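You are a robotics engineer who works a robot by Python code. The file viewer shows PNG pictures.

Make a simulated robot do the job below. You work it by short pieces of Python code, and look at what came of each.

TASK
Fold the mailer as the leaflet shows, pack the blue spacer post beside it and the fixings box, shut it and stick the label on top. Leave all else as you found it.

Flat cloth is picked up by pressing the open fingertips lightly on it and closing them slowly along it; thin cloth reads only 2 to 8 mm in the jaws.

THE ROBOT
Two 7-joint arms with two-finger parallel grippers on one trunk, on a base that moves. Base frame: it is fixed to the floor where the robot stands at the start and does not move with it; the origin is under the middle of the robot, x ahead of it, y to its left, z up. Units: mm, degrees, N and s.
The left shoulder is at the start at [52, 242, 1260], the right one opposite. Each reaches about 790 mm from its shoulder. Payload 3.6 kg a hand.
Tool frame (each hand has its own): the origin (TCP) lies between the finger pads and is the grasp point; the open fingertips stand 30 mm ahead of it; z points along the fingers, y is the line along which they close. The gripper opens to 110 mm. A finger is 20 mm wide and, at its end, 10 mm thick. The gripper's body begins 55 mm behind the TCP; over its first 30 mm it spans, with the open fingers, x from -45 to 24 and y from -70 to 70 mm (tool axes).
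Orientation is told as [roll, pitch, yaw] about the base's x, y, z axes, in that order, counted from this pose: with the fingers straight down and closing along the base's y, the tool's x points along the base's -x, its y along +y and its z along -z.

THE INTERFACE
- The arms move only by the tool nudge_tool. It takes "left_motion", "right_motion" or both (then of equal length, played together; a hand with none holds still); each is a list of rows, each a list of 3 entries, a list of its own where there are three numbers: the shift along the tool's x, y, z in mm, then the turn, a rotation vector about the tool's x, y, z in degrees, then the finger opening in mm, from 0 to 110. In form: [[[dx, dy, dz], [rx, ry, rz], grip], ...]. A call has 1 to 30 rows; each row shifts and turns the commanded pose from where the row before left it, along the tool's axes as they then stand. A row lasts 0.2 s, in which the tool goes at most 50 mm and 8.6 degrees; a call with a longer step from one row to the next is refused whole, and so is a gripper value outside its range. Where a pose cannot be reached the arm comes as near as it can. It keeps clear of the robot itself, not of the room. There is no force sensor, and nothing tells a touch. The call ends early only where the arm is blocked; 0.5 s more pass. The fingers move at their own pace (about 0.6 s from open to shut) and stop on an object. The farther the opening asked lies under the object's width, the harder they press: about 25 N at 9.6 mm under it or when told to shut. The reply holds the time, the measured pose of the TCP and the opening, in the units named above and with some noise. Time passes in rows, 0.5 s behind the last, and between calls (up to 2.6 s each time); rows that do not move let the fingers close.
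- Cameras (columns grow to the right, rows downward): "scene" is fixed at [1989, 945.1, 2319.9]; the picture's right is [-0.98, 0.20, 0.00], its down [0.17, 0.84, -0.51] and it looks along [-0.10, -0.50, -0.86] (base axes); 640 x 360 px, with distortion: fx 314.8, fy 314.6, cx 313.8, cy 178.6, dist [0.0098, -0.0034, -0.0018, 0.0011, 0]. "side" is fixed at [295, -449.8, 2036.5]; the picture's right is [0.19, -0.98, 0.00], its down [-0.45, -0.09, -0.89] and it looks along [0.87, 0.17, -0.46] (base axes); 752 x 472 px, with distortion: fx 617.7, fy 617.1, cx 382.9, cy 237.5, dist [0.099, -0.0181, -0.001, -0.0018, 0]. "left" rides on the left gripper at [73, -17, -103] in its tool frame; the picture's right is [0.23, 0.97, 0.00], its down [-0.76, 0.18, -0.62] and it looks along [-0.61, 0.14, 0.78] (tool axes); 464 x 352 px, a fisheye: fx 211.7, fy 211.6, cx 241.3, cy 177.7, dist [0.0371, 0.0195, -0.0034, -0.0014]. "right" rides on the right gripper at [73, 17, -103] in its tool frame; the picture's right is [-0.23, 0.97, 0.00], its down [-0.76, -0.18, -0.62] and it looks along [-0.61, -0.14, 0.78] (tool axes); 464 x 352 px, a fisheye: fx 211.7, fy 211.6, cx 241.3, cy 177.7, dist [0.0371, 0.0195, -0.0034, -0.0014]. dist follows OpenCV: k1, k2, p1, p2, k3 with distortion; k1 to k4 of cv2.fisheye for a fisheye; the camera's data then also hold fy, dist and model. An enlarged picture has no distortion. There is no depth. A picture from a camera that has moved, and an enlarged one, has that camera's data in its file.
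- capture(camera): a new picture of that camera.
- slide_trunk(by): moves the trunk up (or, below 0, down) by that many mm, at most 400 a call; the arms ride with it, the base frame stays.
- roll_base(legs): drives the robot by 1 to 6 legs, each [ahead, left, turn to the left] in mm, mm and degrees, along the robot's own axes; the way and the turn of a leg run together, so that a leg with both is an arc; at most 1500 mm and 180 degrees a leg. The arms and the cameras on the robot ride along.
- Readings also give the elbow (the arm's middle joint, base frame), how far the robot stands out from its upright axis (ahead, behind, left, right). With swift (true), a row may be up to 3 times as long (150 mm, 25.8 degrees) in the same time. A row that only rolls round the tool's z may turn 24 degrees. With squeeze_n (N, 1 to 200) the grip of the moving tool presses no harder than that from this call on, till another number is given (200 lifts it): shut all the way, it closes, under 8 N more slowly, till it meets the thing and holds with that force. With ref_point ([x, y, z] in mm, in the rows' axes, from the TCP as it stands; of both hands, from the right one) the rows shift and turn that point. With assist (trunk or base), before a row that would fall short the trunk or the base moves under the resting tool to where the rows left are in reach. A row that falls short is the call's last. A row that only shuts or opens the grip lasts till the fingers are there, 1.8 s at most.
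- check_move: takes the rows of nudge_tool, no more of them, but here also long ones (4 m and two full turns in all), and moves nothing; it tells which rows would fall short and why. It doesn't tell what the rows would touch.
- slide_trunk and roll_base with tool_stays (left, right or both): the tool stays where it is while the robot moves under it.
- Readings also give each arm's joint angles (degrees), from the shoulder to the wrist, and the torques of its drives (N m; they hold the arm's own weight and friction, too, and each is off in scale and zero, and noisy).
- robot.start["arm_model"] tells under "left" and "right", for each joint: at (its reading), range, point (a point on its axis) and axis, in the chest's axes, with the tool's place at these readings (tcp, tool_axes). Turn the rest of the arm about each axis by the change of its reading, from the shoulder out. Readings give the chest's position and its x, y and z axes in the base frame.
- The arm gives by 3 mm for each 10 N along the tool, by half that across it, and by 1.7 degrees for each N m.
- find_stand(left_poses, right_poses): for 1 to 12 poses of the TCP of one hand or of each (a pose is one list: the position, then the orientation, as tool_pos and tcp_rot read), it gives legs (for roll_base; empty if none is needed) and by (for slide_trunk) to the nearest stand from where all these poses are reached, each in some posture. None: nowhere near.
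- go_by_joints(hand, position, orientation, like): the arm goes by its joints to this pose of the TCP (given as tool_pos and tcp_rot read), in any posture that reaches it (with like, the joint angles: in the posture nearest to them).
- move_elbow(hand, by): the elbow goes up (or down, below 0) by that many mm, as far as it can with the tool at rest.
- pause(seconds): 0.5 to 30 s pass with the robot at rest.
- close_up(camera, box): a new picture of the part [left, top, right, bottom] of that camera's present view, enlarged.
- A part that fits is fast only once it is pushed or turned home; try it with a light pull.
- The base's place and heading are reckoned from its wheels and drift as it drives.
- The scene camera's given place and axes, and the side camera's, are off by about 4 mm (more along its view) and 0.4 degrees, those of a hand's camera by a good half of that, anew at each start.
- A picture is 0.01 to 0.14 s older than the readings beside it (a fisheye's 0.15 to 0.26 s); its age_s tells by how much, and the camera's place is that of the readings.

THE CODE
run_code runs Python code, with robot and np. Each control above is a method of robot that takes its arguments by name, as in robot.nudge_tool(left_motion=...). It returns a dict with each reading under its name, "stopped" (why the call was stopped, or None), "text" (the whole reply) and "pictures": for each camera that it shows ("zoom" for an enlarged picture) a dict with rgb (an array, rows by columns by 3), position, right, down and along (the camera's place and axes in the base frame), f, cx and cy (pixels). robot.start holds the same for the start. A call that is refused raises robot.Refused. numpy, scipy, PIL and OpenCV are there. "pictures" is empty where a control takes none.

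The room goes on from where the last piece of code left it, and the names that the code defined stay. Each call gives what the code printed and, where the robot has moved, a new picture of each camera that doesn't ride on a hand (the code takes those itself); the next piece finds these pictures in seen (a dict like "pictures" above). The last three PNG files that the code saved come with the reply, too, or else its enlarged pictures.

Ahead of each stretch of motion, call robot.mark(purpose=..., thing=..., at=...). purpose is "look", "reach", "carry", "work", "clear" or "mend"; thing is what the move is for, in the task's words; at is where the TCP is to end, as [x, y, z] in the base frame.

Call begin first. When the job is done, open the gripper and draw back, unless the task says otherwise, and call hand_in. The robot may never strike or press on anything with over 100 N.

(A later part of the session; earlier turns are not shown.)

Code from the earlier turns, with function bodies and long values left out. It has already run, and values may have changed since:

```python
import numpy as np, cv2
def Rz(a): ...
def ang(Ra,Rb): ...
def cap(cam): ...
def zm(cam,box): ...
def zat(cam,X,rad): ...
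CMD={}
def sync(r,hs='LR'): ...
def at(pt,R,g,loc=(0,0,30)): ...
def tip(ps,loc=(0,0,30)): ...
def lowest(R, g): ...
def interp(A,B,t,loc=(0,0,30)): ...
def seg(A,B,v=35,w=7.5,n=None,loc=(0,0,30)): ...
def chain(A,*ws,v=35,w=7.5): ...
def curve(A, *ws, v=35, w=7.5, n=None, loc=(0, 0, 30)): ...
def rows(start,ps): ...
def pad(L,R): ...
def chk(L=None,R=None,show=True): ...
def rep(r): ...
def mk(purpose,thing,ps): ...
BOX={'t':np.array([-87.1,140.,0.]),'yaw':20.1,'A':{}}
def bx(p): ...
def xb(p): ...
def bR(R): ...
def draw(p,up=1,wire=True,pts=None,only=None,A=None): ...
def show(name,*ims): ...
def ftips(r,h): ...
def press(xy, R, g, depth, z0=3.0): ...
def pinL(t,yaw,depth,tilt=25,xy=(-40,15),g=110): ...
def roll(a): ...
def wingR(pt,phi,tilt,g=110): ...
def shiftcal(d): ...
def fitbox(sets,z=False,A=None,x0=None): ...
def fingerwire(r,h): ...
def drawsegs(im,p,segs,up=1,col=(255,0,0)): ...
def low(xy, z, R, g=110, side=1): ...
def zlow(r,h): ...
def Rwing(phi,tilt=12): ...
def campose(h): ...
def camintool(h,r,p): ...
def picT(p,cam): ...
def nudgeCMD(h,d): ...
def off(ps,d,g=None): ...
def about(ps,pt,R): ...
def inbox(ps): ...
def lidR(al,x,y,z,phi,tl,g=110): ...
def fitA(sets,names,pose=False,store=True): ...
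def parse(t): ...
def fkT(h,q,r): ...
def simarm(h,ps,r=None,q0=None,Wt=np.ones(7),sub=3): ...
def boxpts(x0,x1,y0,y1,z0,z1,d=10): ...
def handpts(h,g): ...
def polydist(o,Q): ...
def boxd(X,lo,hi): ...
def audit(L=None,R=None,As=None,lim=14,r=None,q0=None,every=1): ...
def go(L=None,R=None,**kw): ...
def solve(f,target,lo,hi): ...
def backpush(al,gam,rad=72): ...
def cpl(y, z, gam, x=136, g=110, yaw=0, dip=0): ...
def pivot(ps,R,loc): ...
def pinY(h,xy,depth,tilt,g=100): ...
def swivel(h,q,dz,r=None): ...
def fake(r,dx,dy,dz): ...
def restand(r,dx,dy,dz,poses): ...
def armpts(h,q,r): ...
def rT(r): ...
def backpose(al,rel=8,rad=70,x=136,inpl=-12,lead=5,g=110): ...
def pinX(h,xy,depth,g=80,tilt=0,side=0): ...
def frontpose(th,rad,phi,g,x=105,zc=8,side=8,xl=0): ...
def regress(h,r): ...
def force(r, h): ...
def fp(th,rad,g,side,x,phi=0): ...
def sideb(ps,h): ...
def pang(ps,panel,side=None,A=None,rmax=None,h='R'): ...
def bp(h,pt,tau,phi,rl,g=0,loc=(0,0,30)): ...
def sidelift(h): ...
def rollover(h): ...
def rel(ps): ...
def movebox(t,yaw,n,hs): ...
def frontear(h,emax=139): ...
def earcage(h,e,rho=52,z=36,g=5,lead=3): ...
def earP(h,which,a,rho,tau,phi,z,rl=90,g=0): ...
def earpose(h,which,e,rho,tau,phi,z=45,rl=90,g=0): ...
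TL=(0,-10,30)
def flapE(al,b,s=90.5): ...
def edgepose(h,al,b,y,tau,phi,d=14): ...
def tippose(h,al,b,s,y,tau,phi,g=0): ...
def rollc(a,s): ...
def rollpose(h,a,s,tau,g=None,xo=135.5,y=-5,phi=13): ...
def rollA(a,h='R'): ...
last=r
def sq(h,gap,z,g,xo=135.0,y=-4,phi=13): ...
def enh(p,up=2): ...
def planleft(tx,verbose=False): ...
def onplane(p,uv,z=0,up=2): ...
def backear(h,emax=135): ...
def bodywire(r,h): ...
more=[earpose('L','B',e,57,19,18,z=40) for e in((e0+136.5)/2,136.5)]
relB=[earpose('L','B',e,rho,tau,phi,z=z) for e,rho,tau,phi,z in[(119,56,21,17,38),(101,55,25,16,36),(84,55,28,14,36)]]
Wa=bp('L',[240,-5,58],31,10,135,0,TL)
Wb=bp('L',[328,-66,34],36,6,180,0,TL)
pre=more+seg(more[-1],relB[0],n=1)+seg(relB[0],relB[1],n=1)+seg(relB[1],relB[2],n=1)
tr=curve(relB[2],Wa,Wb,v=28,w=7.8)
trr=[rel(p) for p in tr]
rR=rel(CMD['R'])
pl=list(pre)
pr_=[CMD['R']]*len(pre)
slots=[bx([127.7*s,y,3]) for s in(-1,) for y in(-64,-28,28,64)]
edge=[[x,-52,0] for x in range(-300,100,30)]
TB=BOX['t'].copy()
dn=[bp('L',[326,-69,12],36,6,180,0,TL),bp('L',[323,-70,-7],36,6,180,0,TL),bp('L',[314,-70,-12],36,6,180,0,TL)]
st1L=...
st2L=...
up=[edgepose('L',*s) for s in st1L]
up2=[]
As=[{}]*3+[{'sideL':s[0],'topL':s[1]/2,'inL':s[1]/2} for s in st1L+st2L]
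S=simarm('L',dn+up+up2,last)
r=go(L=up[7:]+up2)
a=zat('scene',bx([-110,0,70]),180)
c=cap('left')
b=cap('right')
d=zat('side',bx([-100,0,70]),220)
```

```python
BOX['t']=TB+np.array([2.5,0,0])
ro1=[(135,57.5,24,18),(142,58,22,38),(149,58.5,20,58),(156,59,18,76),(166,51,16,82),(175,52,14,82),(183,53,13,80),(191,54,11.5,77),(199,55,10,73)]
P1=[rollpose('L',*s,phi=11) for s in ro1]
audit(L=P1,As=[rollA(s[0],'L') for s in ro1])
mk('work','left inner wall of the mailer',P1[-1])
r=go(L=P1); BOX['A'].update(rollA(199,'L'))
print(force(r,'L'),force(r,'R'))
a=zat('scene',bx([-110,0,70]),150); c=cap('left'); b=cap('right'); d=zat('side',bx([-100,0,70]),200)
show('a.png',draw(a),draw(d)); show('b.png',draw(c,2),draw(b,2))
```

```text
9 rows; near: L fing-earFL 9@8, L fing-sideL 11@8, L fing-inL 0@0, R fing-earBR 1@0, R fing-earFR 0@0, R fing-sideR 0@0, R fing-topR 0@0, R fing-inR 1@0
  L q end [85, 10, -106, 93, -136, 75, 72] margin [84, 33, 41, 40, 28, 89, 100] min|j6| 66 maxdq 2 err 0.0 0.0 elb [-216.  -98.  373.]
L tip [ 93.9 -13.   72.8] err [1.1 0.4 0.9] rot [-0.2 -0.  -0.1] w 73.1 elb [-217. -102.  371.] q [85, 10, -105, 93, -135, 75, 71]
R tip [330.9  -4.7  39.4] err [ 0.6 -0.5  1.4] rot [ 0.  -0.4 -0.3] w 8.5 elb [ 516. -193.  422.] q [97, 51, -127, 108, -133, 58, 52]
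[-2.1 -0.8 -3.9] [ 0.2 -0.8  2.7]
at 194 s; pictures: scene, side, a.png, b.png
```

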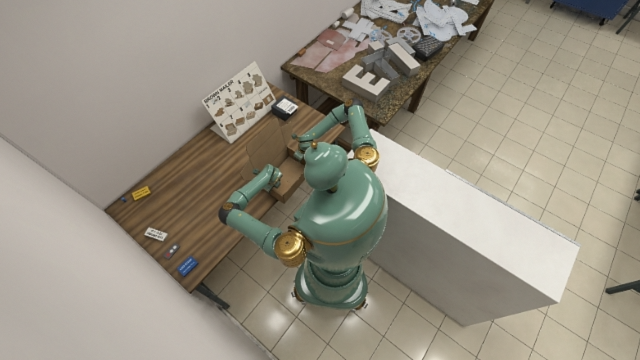

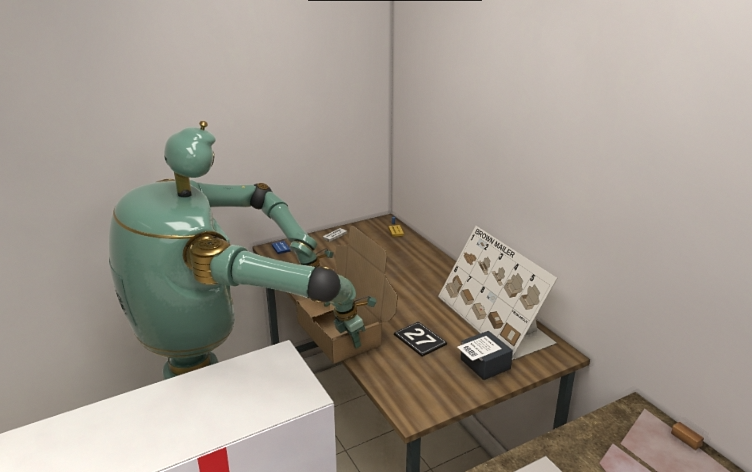

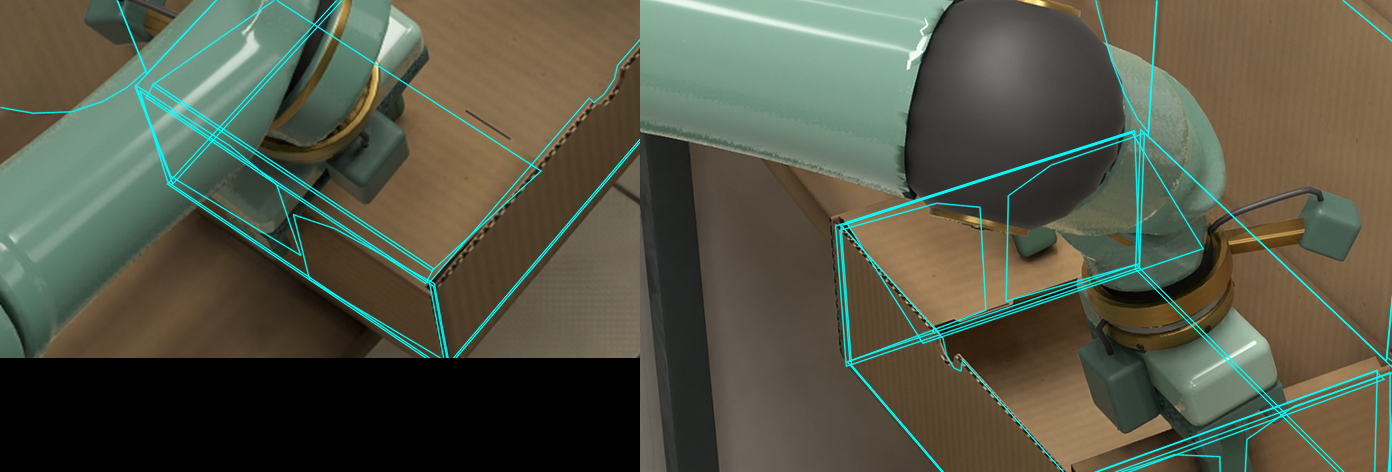

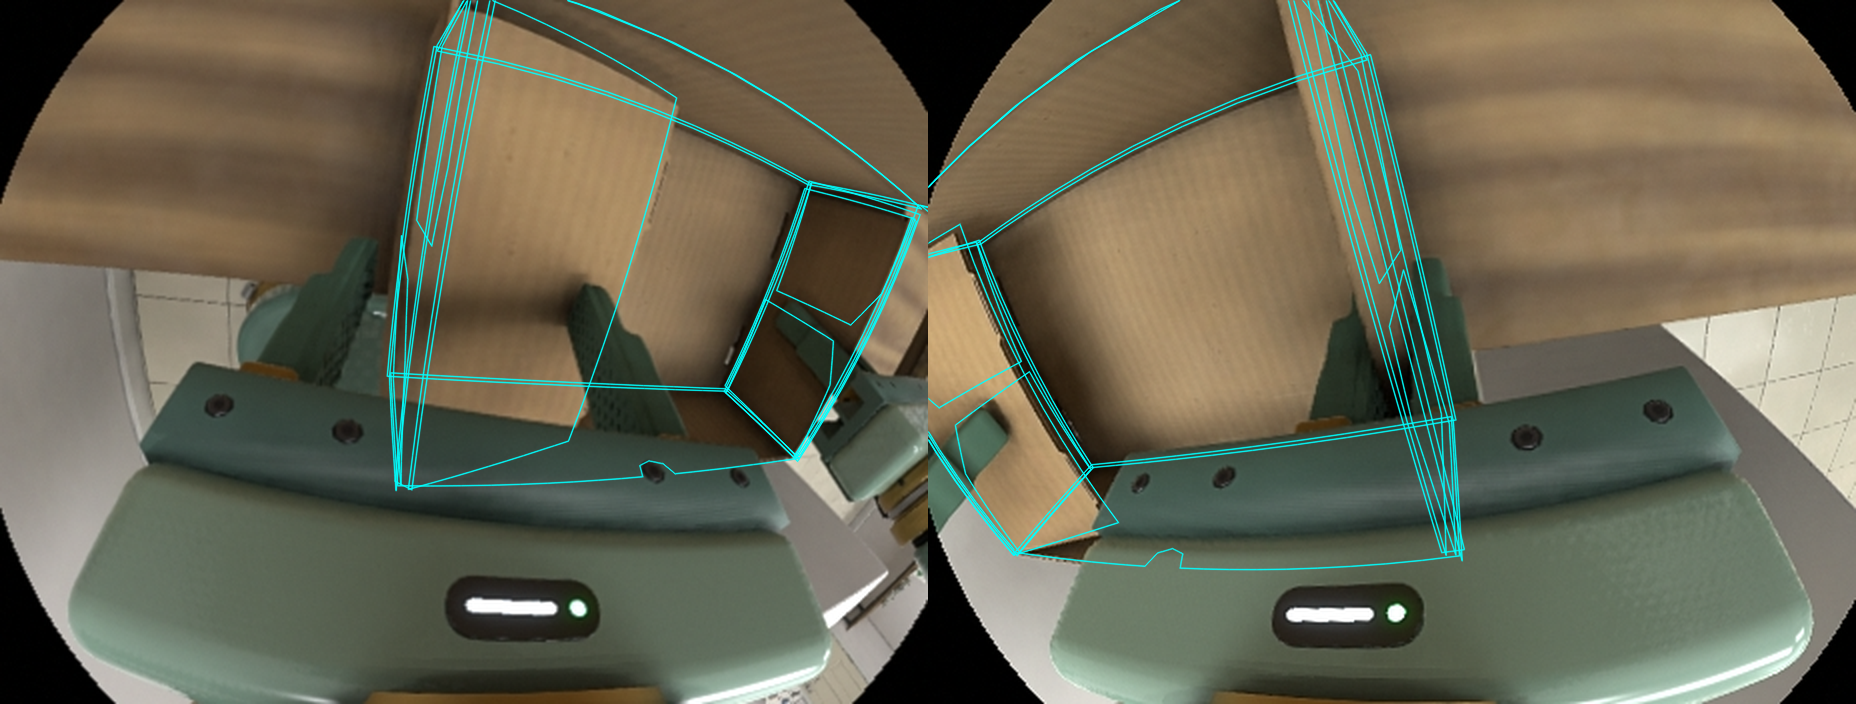

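```python
e=zm('left',[345,85,440,200]); 
BOX['t']=TB+np.array([1.5,0,0])
ro2=[(205,56,9,None,141),(211,57,8,None,138),(217,57,7,None,136.5)]+[(a,57,5*(262-a)/34,None,135.5) for a in np.linspace(223,253,8)]
P2=[rollpose('L',*s,y=-4,phi=11) for s in ro2]
audit(L=P2,As=[rollA(s[0],'L') for s in ro2])
mk('work','left inner wall of the mailer',P2[-1])
r=go(L=P2); BOX['A'].update(rollA(253,'L'))
print(force(r,'L'),force(r,'R'))
c=cap('left'); b=zm('right',[0,100,110,260]); d=zat('side',bx([-100,0,50]),140)
show('a.png',enh(e),draw(d,wire=False)); show('b.png',draw(c,2,wire=False),enh(b))
```

```text
11 rows; near: L fing-earBL 5@10, L fing-earFL 0@2, L fing-sideL 1@3, L fing-topL 4@10, L fing-inL 0@0, R fing-earBR 1@0, R fing-earFR 0@0, R fing-sideR 0@0, R fing-topR 0@0, R fing-inR 0@0
  L q end [84, 4, -110, 86, -136, 80, 71] margin [85, 27, 37, 52, 28, 84, 101] min|j6| 75 maxdq 1 err 0.0 0.0 elb [-187.  -99.  364.]
L tip [ 82.4 -14.   37.8] err [2.  0.1 1.1] rot [-0.4  0.1 -0.2] w 29.1 elb [-184. -100.  364.] q [84, 4, -110, 86, -136, 80, 70]
R tip [331.6  -5.   39.7] err [ 1.2 -0.7  1.7] rot [ 0.  -0.5 -0.4] w 8.5 elb [ 519. -193.  423.] q [97, 51, -127, 108, -133, 58, 52]
[ 0.1  0.1 -4.2] [-2.6  1.2  0.3]
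at 197 s; pictures: scene, side, a.png, b.png
```

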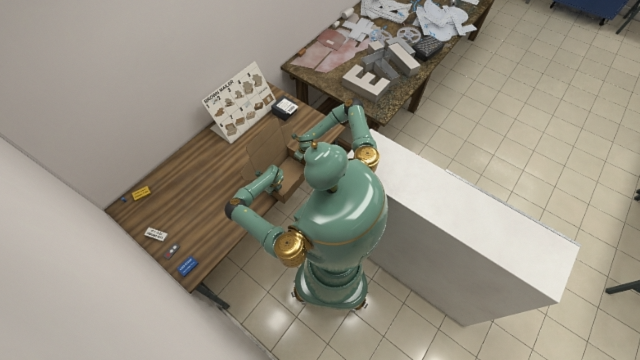

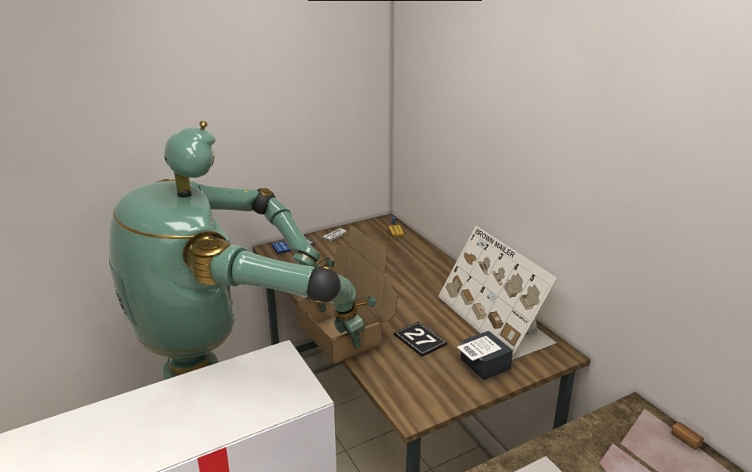

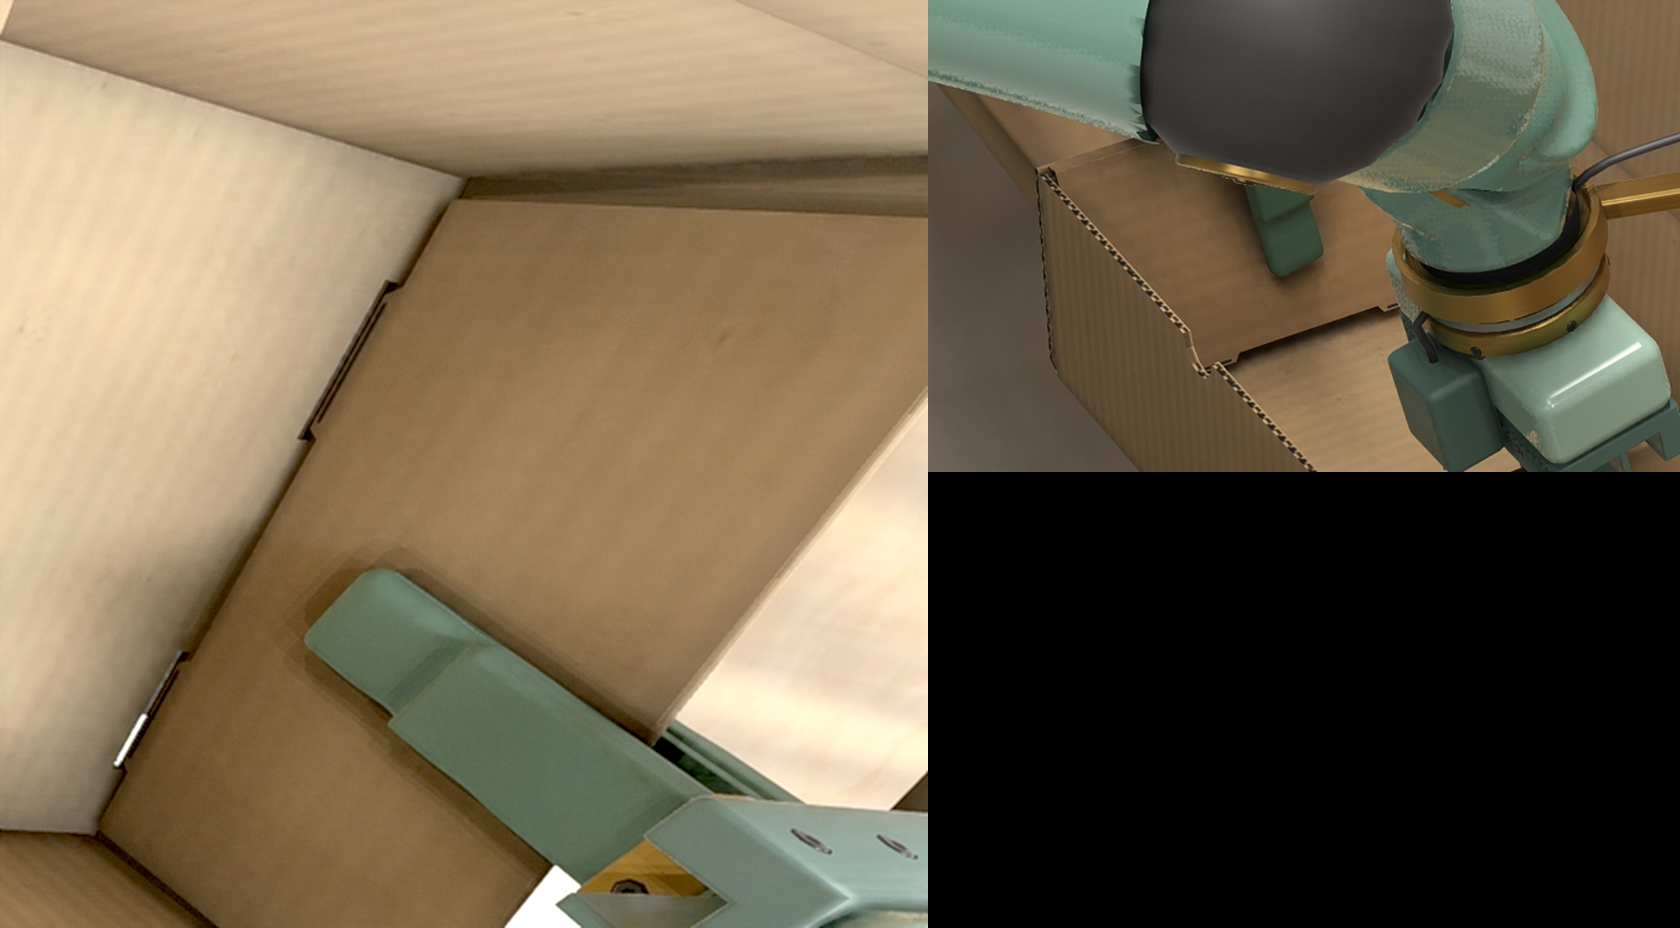

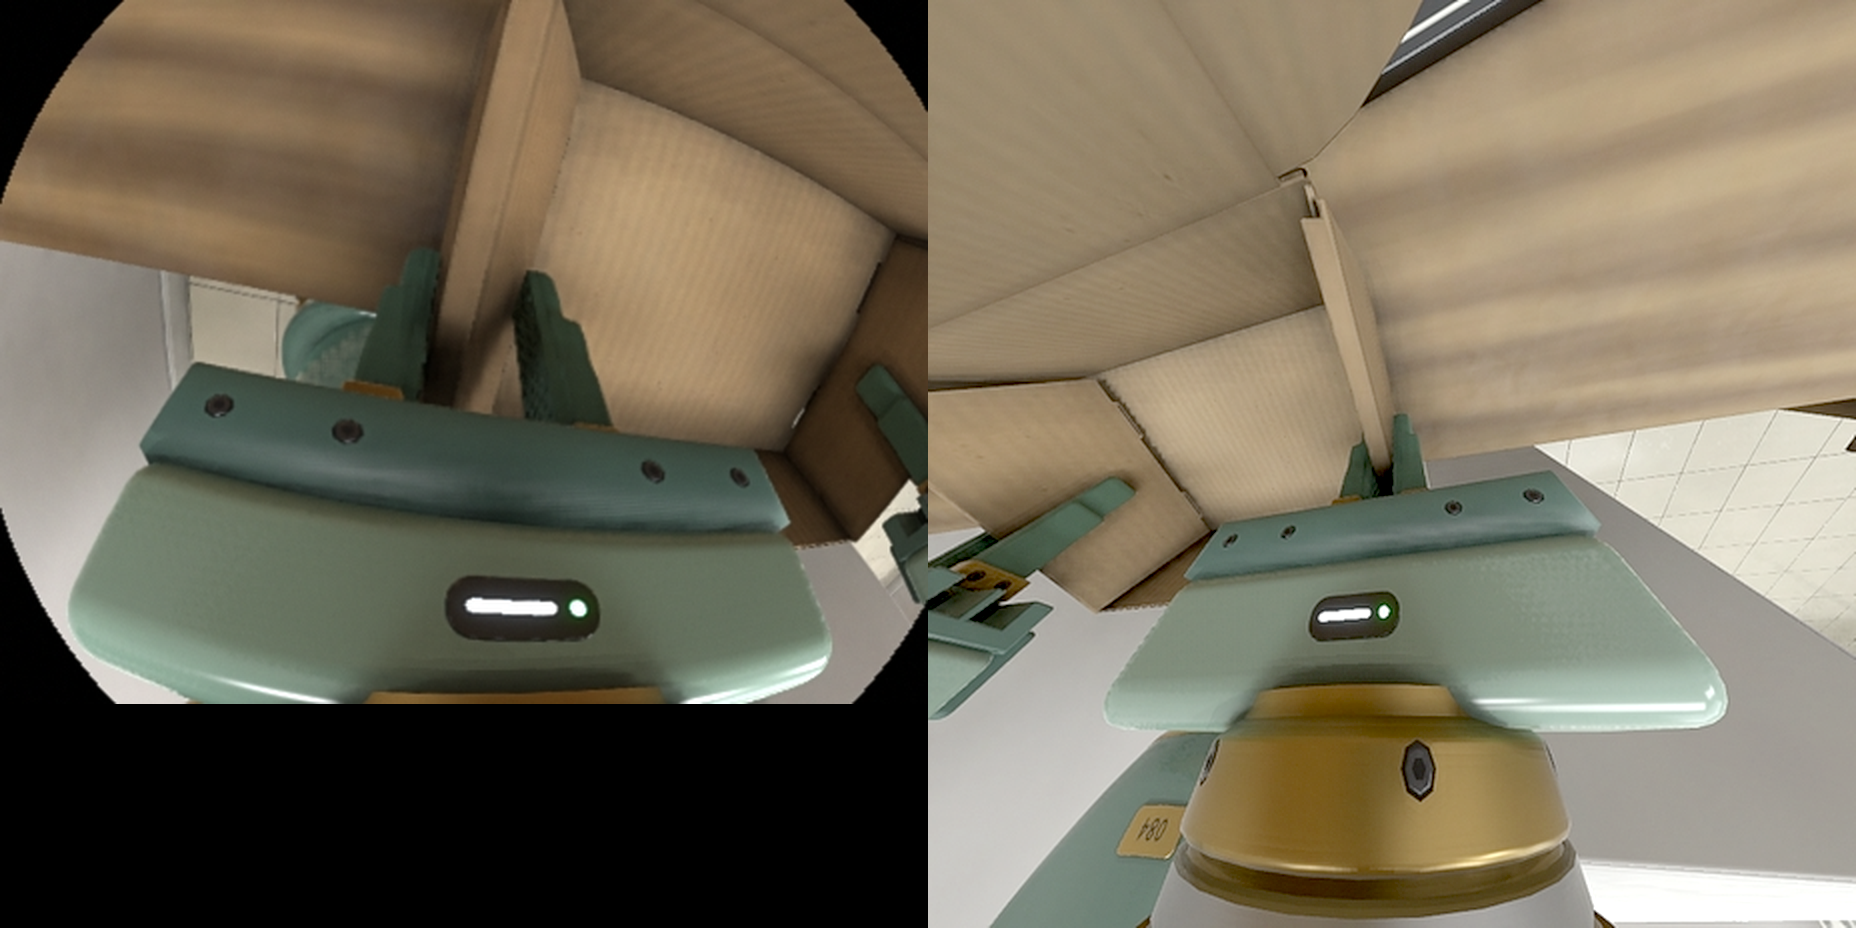

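```python
print(xb(tip(CMD['L'])),CMD['L'][2])
P4=[sq('L',gap,z,g,xo=135.5,phi=11) for gap,z,g in[(25,36.5,24),(22,36,20.5),(19,35.5,17),(16,35,13.5),(13,34.5,10),(11,34,7),(10,32,4),(10,29.5,4),(10,27,4)]]
mk('work','left inner wall of the mailer',P4[-1])
r=go(L=P4); BOX['A'].update(rollA(270,'L'))
print(force(r,'L'),force(r,'R'))
e=zm('left',[380,110,464,240]); b=zm('right',[10,110,100,245]); d=zat('side',bx([-110,-20,45]),100)
show('a.png',enh(e),enh(b)); show('b.png',enh(d))
```

```text
[-121.2   -3.9   36.8] 28.519379949267503
L tip [ 74.6 -14.3  36.6] err [ 3.1 -0.2  9.6] rot [ 0.3 -0.4  0. ] w 16.1 elb [-189. -101.  364.] q [84, 4, -111, 86, -137, 80, 71]
R tip [331.8  -4.5  38.6] err [ 1.5 -0.3  0.6] rot [ 0.  -0.4 -0.3] w 8.5 elb [ 517. -194.  423.] q [96, 51, -127, 107, -133, 58, 52]
[ -1.1   0.4 -22.8] [ 1.1 -2.8  6.3]
at 199 s; pictures: scene, side, a.png, b.png
```

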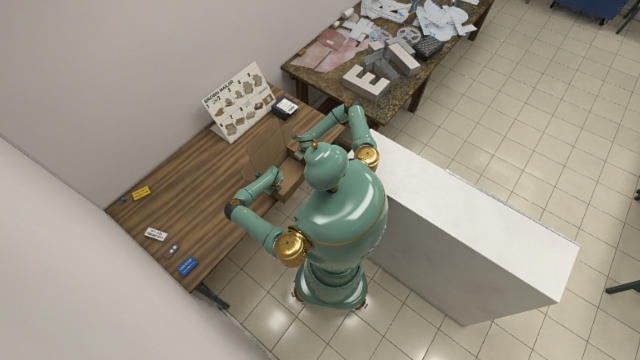

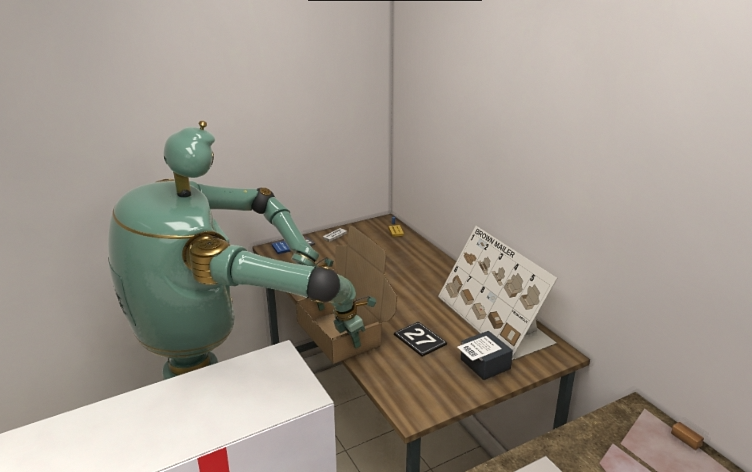

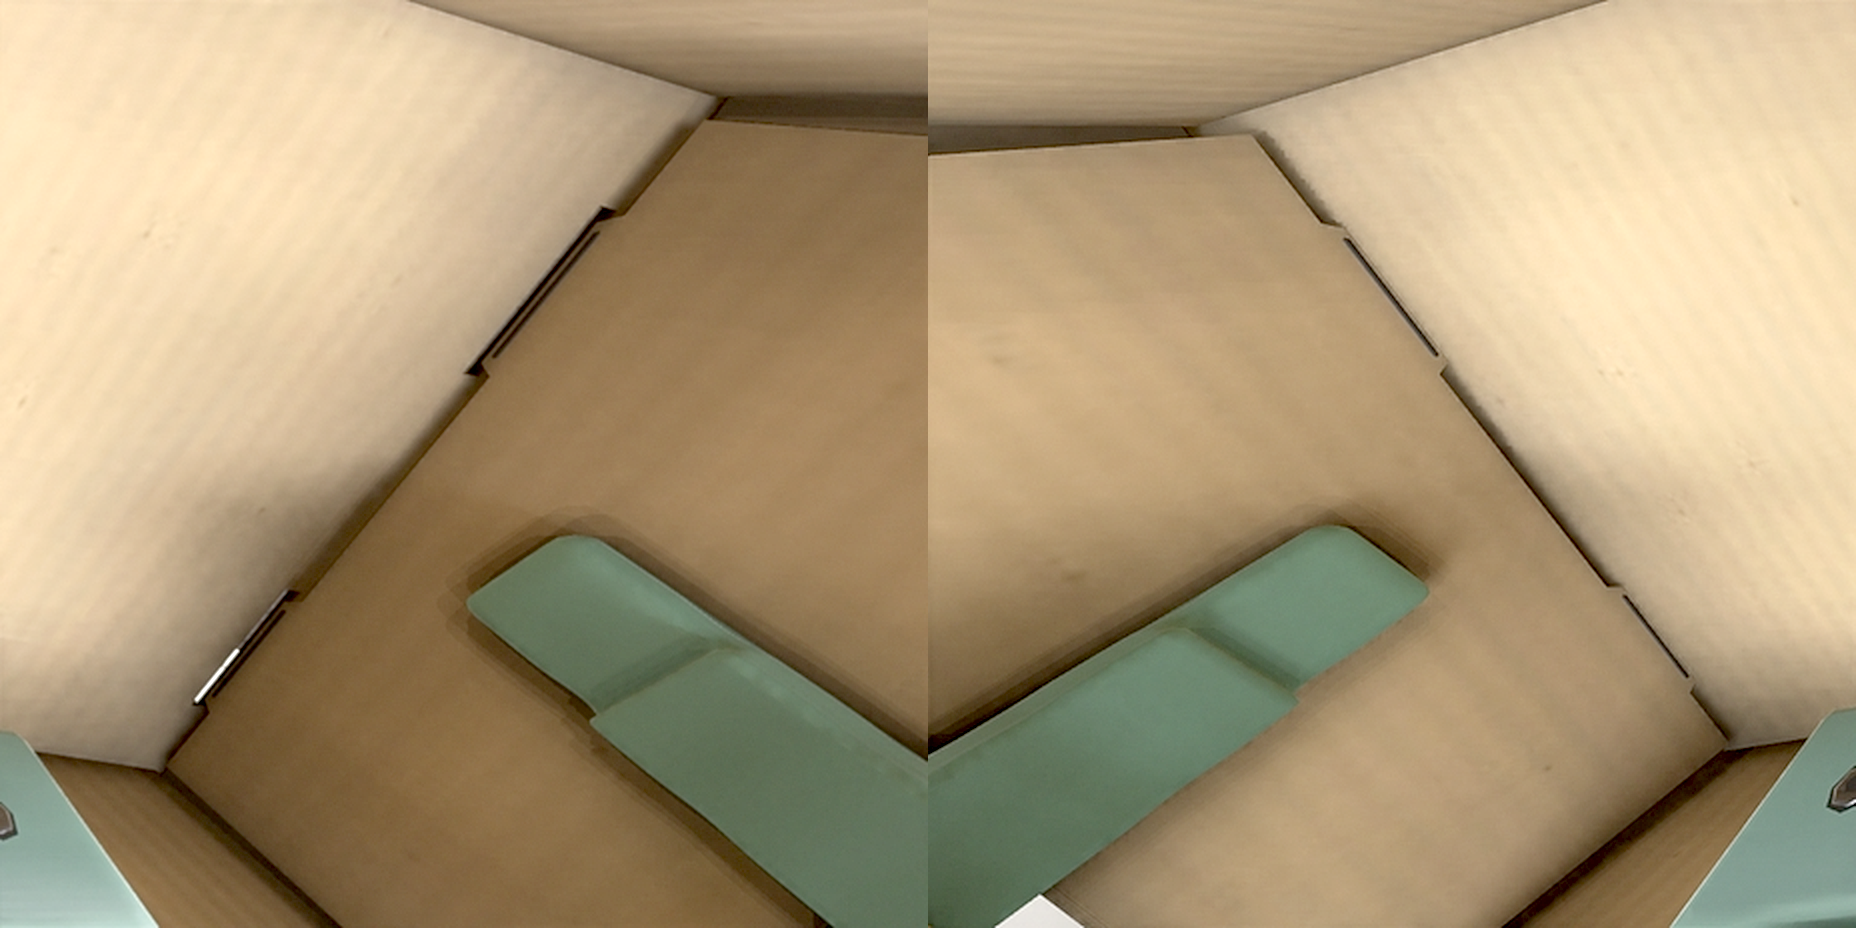

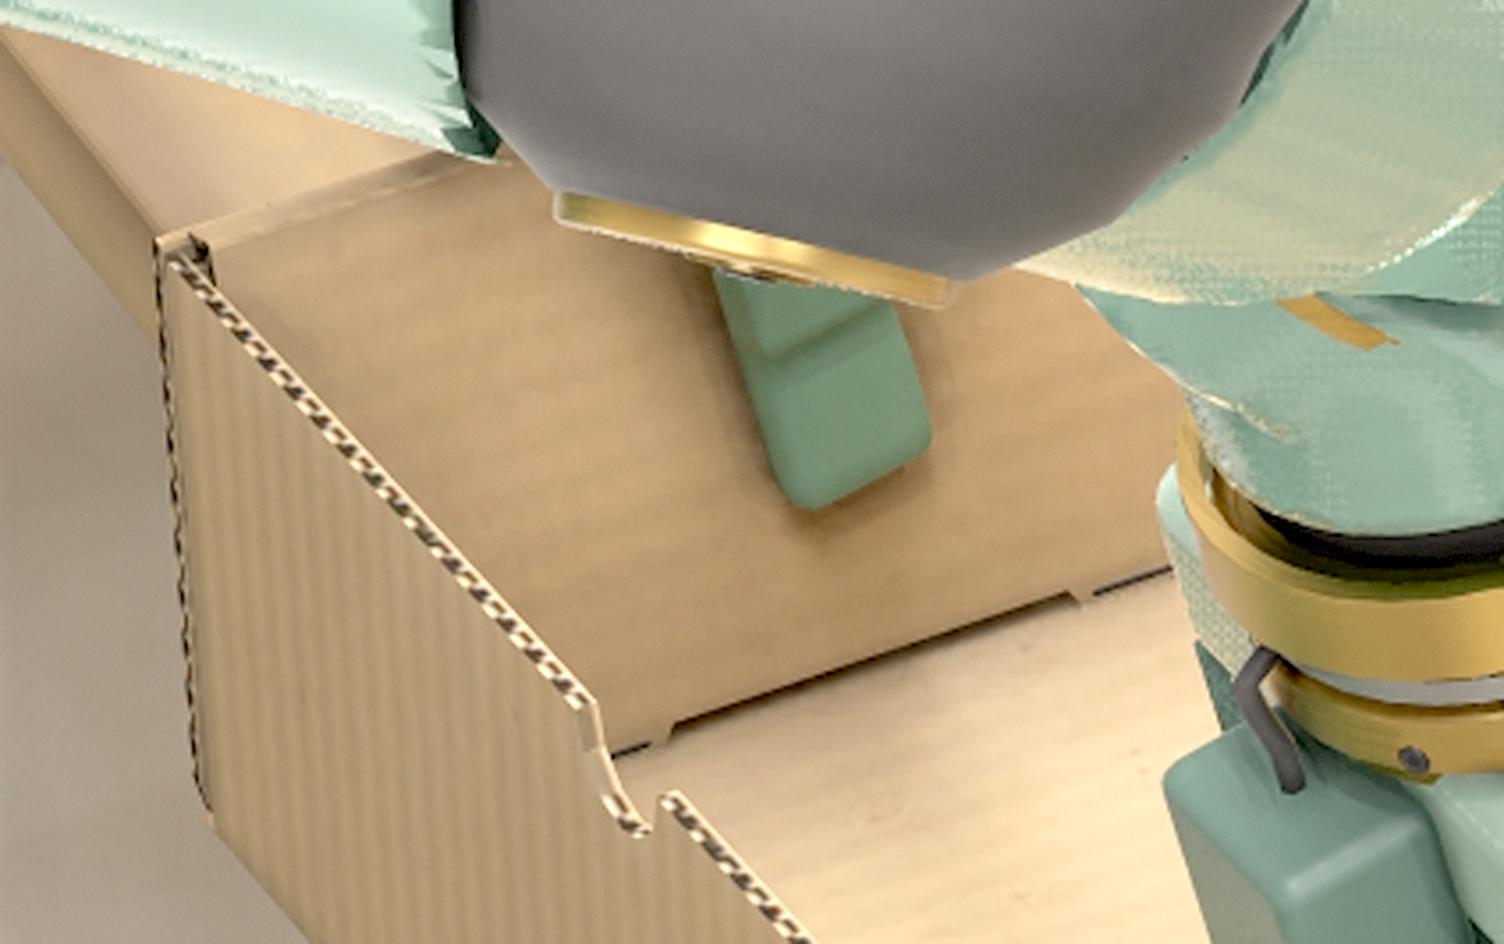

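```python
P5=[sq('L',gap,z,g,xo=135.5,phi=11) for gap,z,g in[(12,31,4),(12,35,4),(11.5,37,0),(10.5,37.5,0),(10,37.5,0),(10,37.5,0)]]
mk('work','left inner wall of the mailer',P5[-1])
r=go(L=P5)
print(force(r,'L'),force(r,'R'))
e=zm('left',[380,110,464,240]); b=zm('right',[10,110,100,245]); d=zat('side',bx([-110,-20,45]),100)
show('a.png',enh(e),enh(b)); show('b.png',enh(d))
```

```text
L tip [ 70.8 -13.   38.9] err [-0.5  1.3  1.4] rot [ 0.  -0.  -0.1] w 8.9 elb [-192.  -98.  367.] q [85, 5, -111, 87, -136, 81, 70]
R tip [331.1  -5.4  38.7] err [ 0.9 -0.8  0.8] rot [-0.6 -0.3 -0.3] w 8.5 elb [ 517. -194.  423.] q [97, 51, -127, 107, -132, 58, 51]
[ 0.3 -0.2  0.8] [-1.2 -0.7  2.5]
at 200 s; pictures: scene, side, a.png, b.png
```

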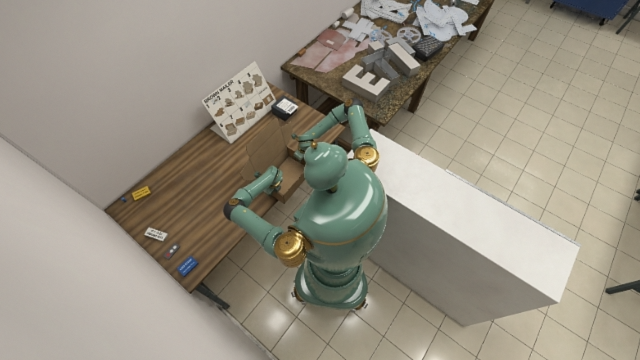

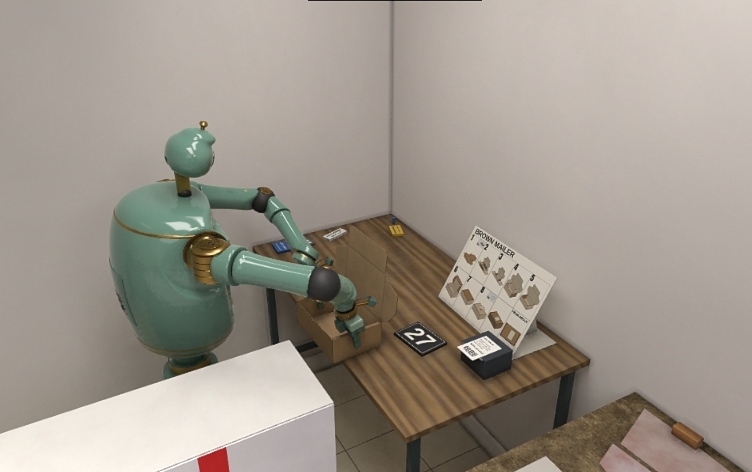

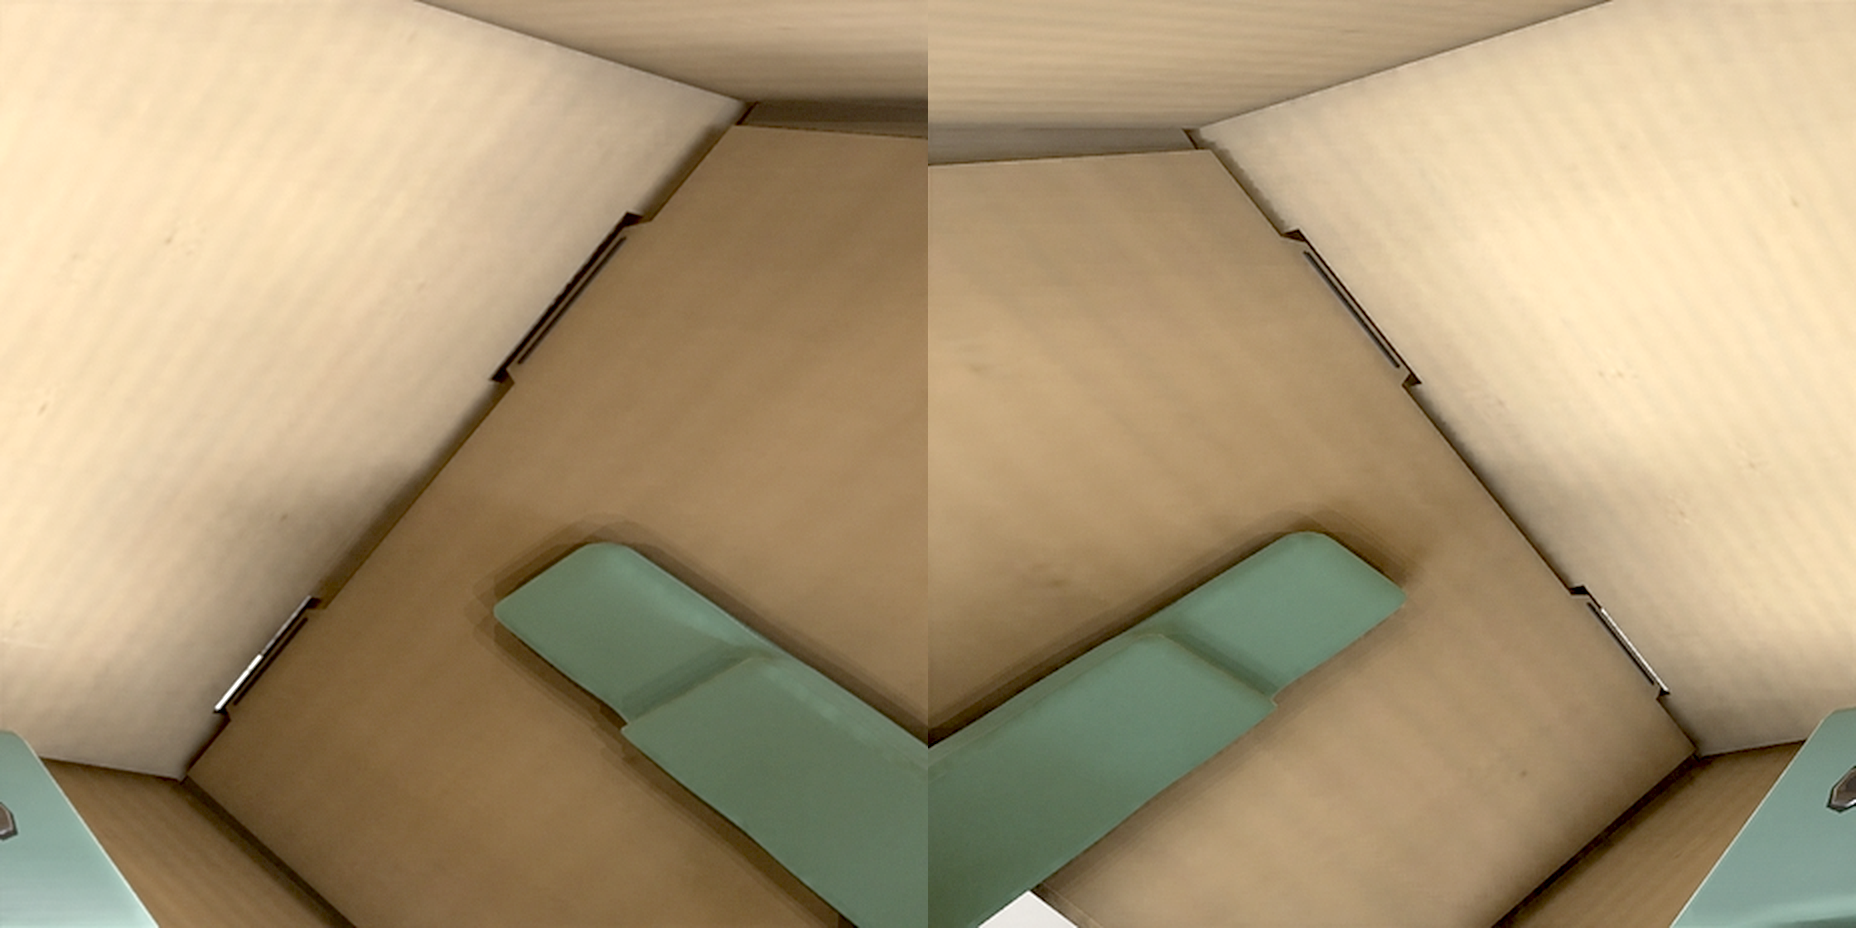

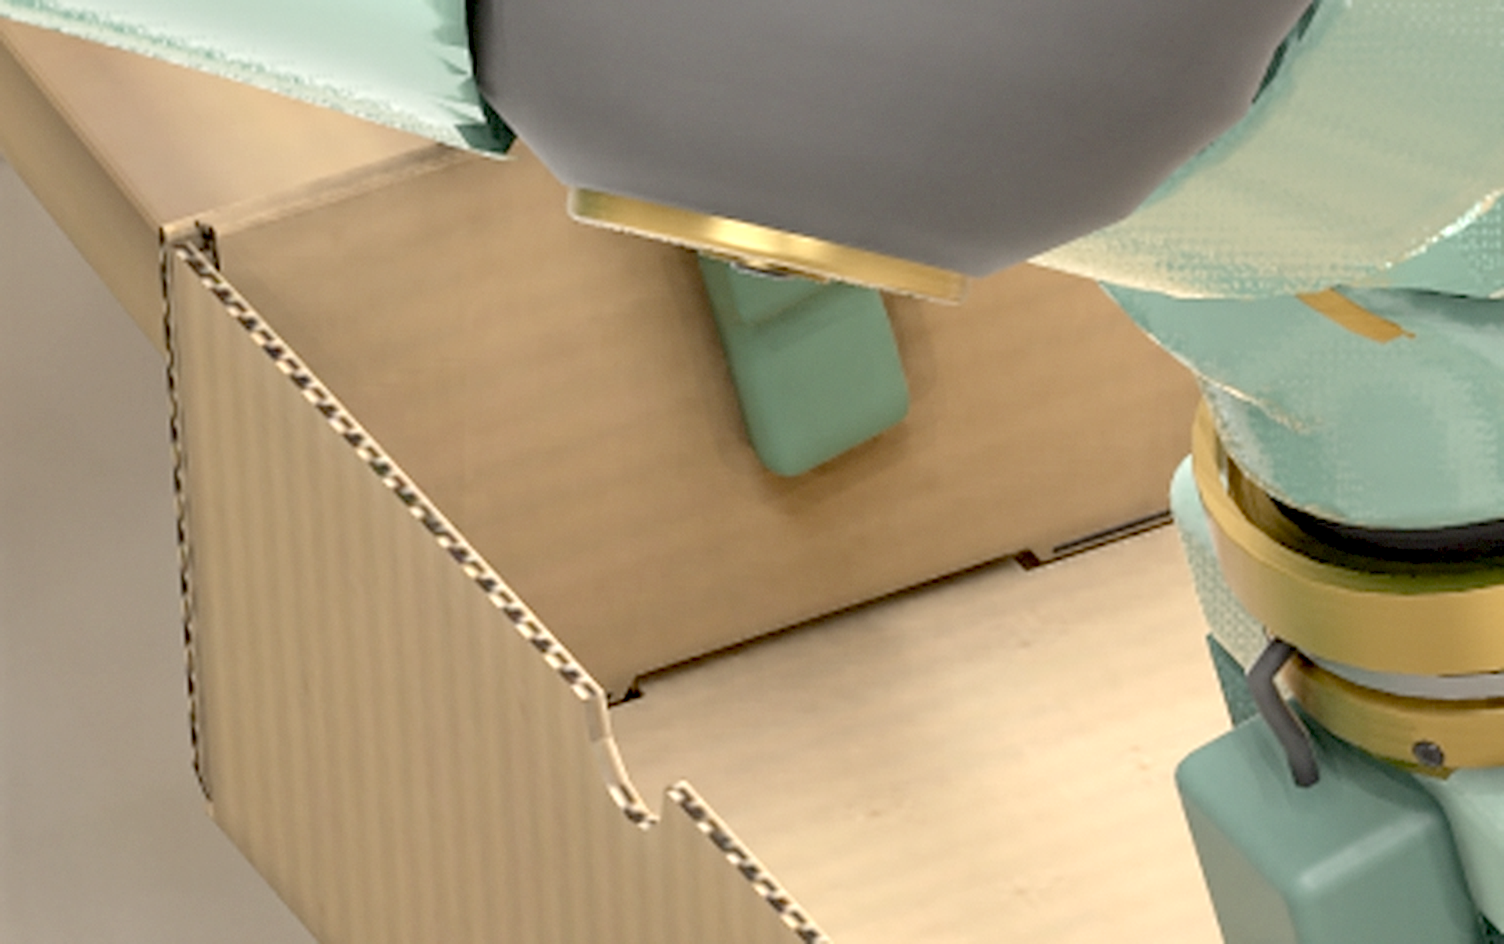

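```python
def down(ps,z,g):
    t=tip(ps).copy(); t[2]=z; return at(t,ps[1],g)
PL=[down(CMD['L'],37.5,8)]+[down(CMD['L'],z,8) for z in (30,22,16,12,9,7.5)]
PR=[down(CMD['R'],38,7.6)]+[down(CMD['R'],z,7.6) for z in (31,23,17,13,10,8.5)]
mk('work','side walls of the mailer',PL[-1])
r=go(L=PL,R=PR)
print(force(r,'L'),force(r,'R'))
e=zm('left',[380,110,464,260]); b=zm('right',[0,110,100,260]); d=zat('side',bx([-110,-20,45]),100)
show('a.png',enh(e),enh(b)); show('b.png',enh(d))
```

```text
L tip [ 70.9 -15.2  12.9] err [-0.2 -0.8  5.5] rot [-0.3  0.2 -0.1] w 9.6 elb [-182. -104.  351.] q [82, 4, -112, 83, -137, 78, 70]
R tip [331.   -4.6  15.4] err [ 0.8 -0.1  7. ] rot [-0.5 -0.2 -0.3] w 9.8 elb [ 510. -188.  410.] q [93, 49, -126, 104, -133, 55, 52]
[  2.7   0.5 -12.3] [ -8.5   4.4 -20. ]
at 202 s; pictures: scene, side, a.png, b.png
```

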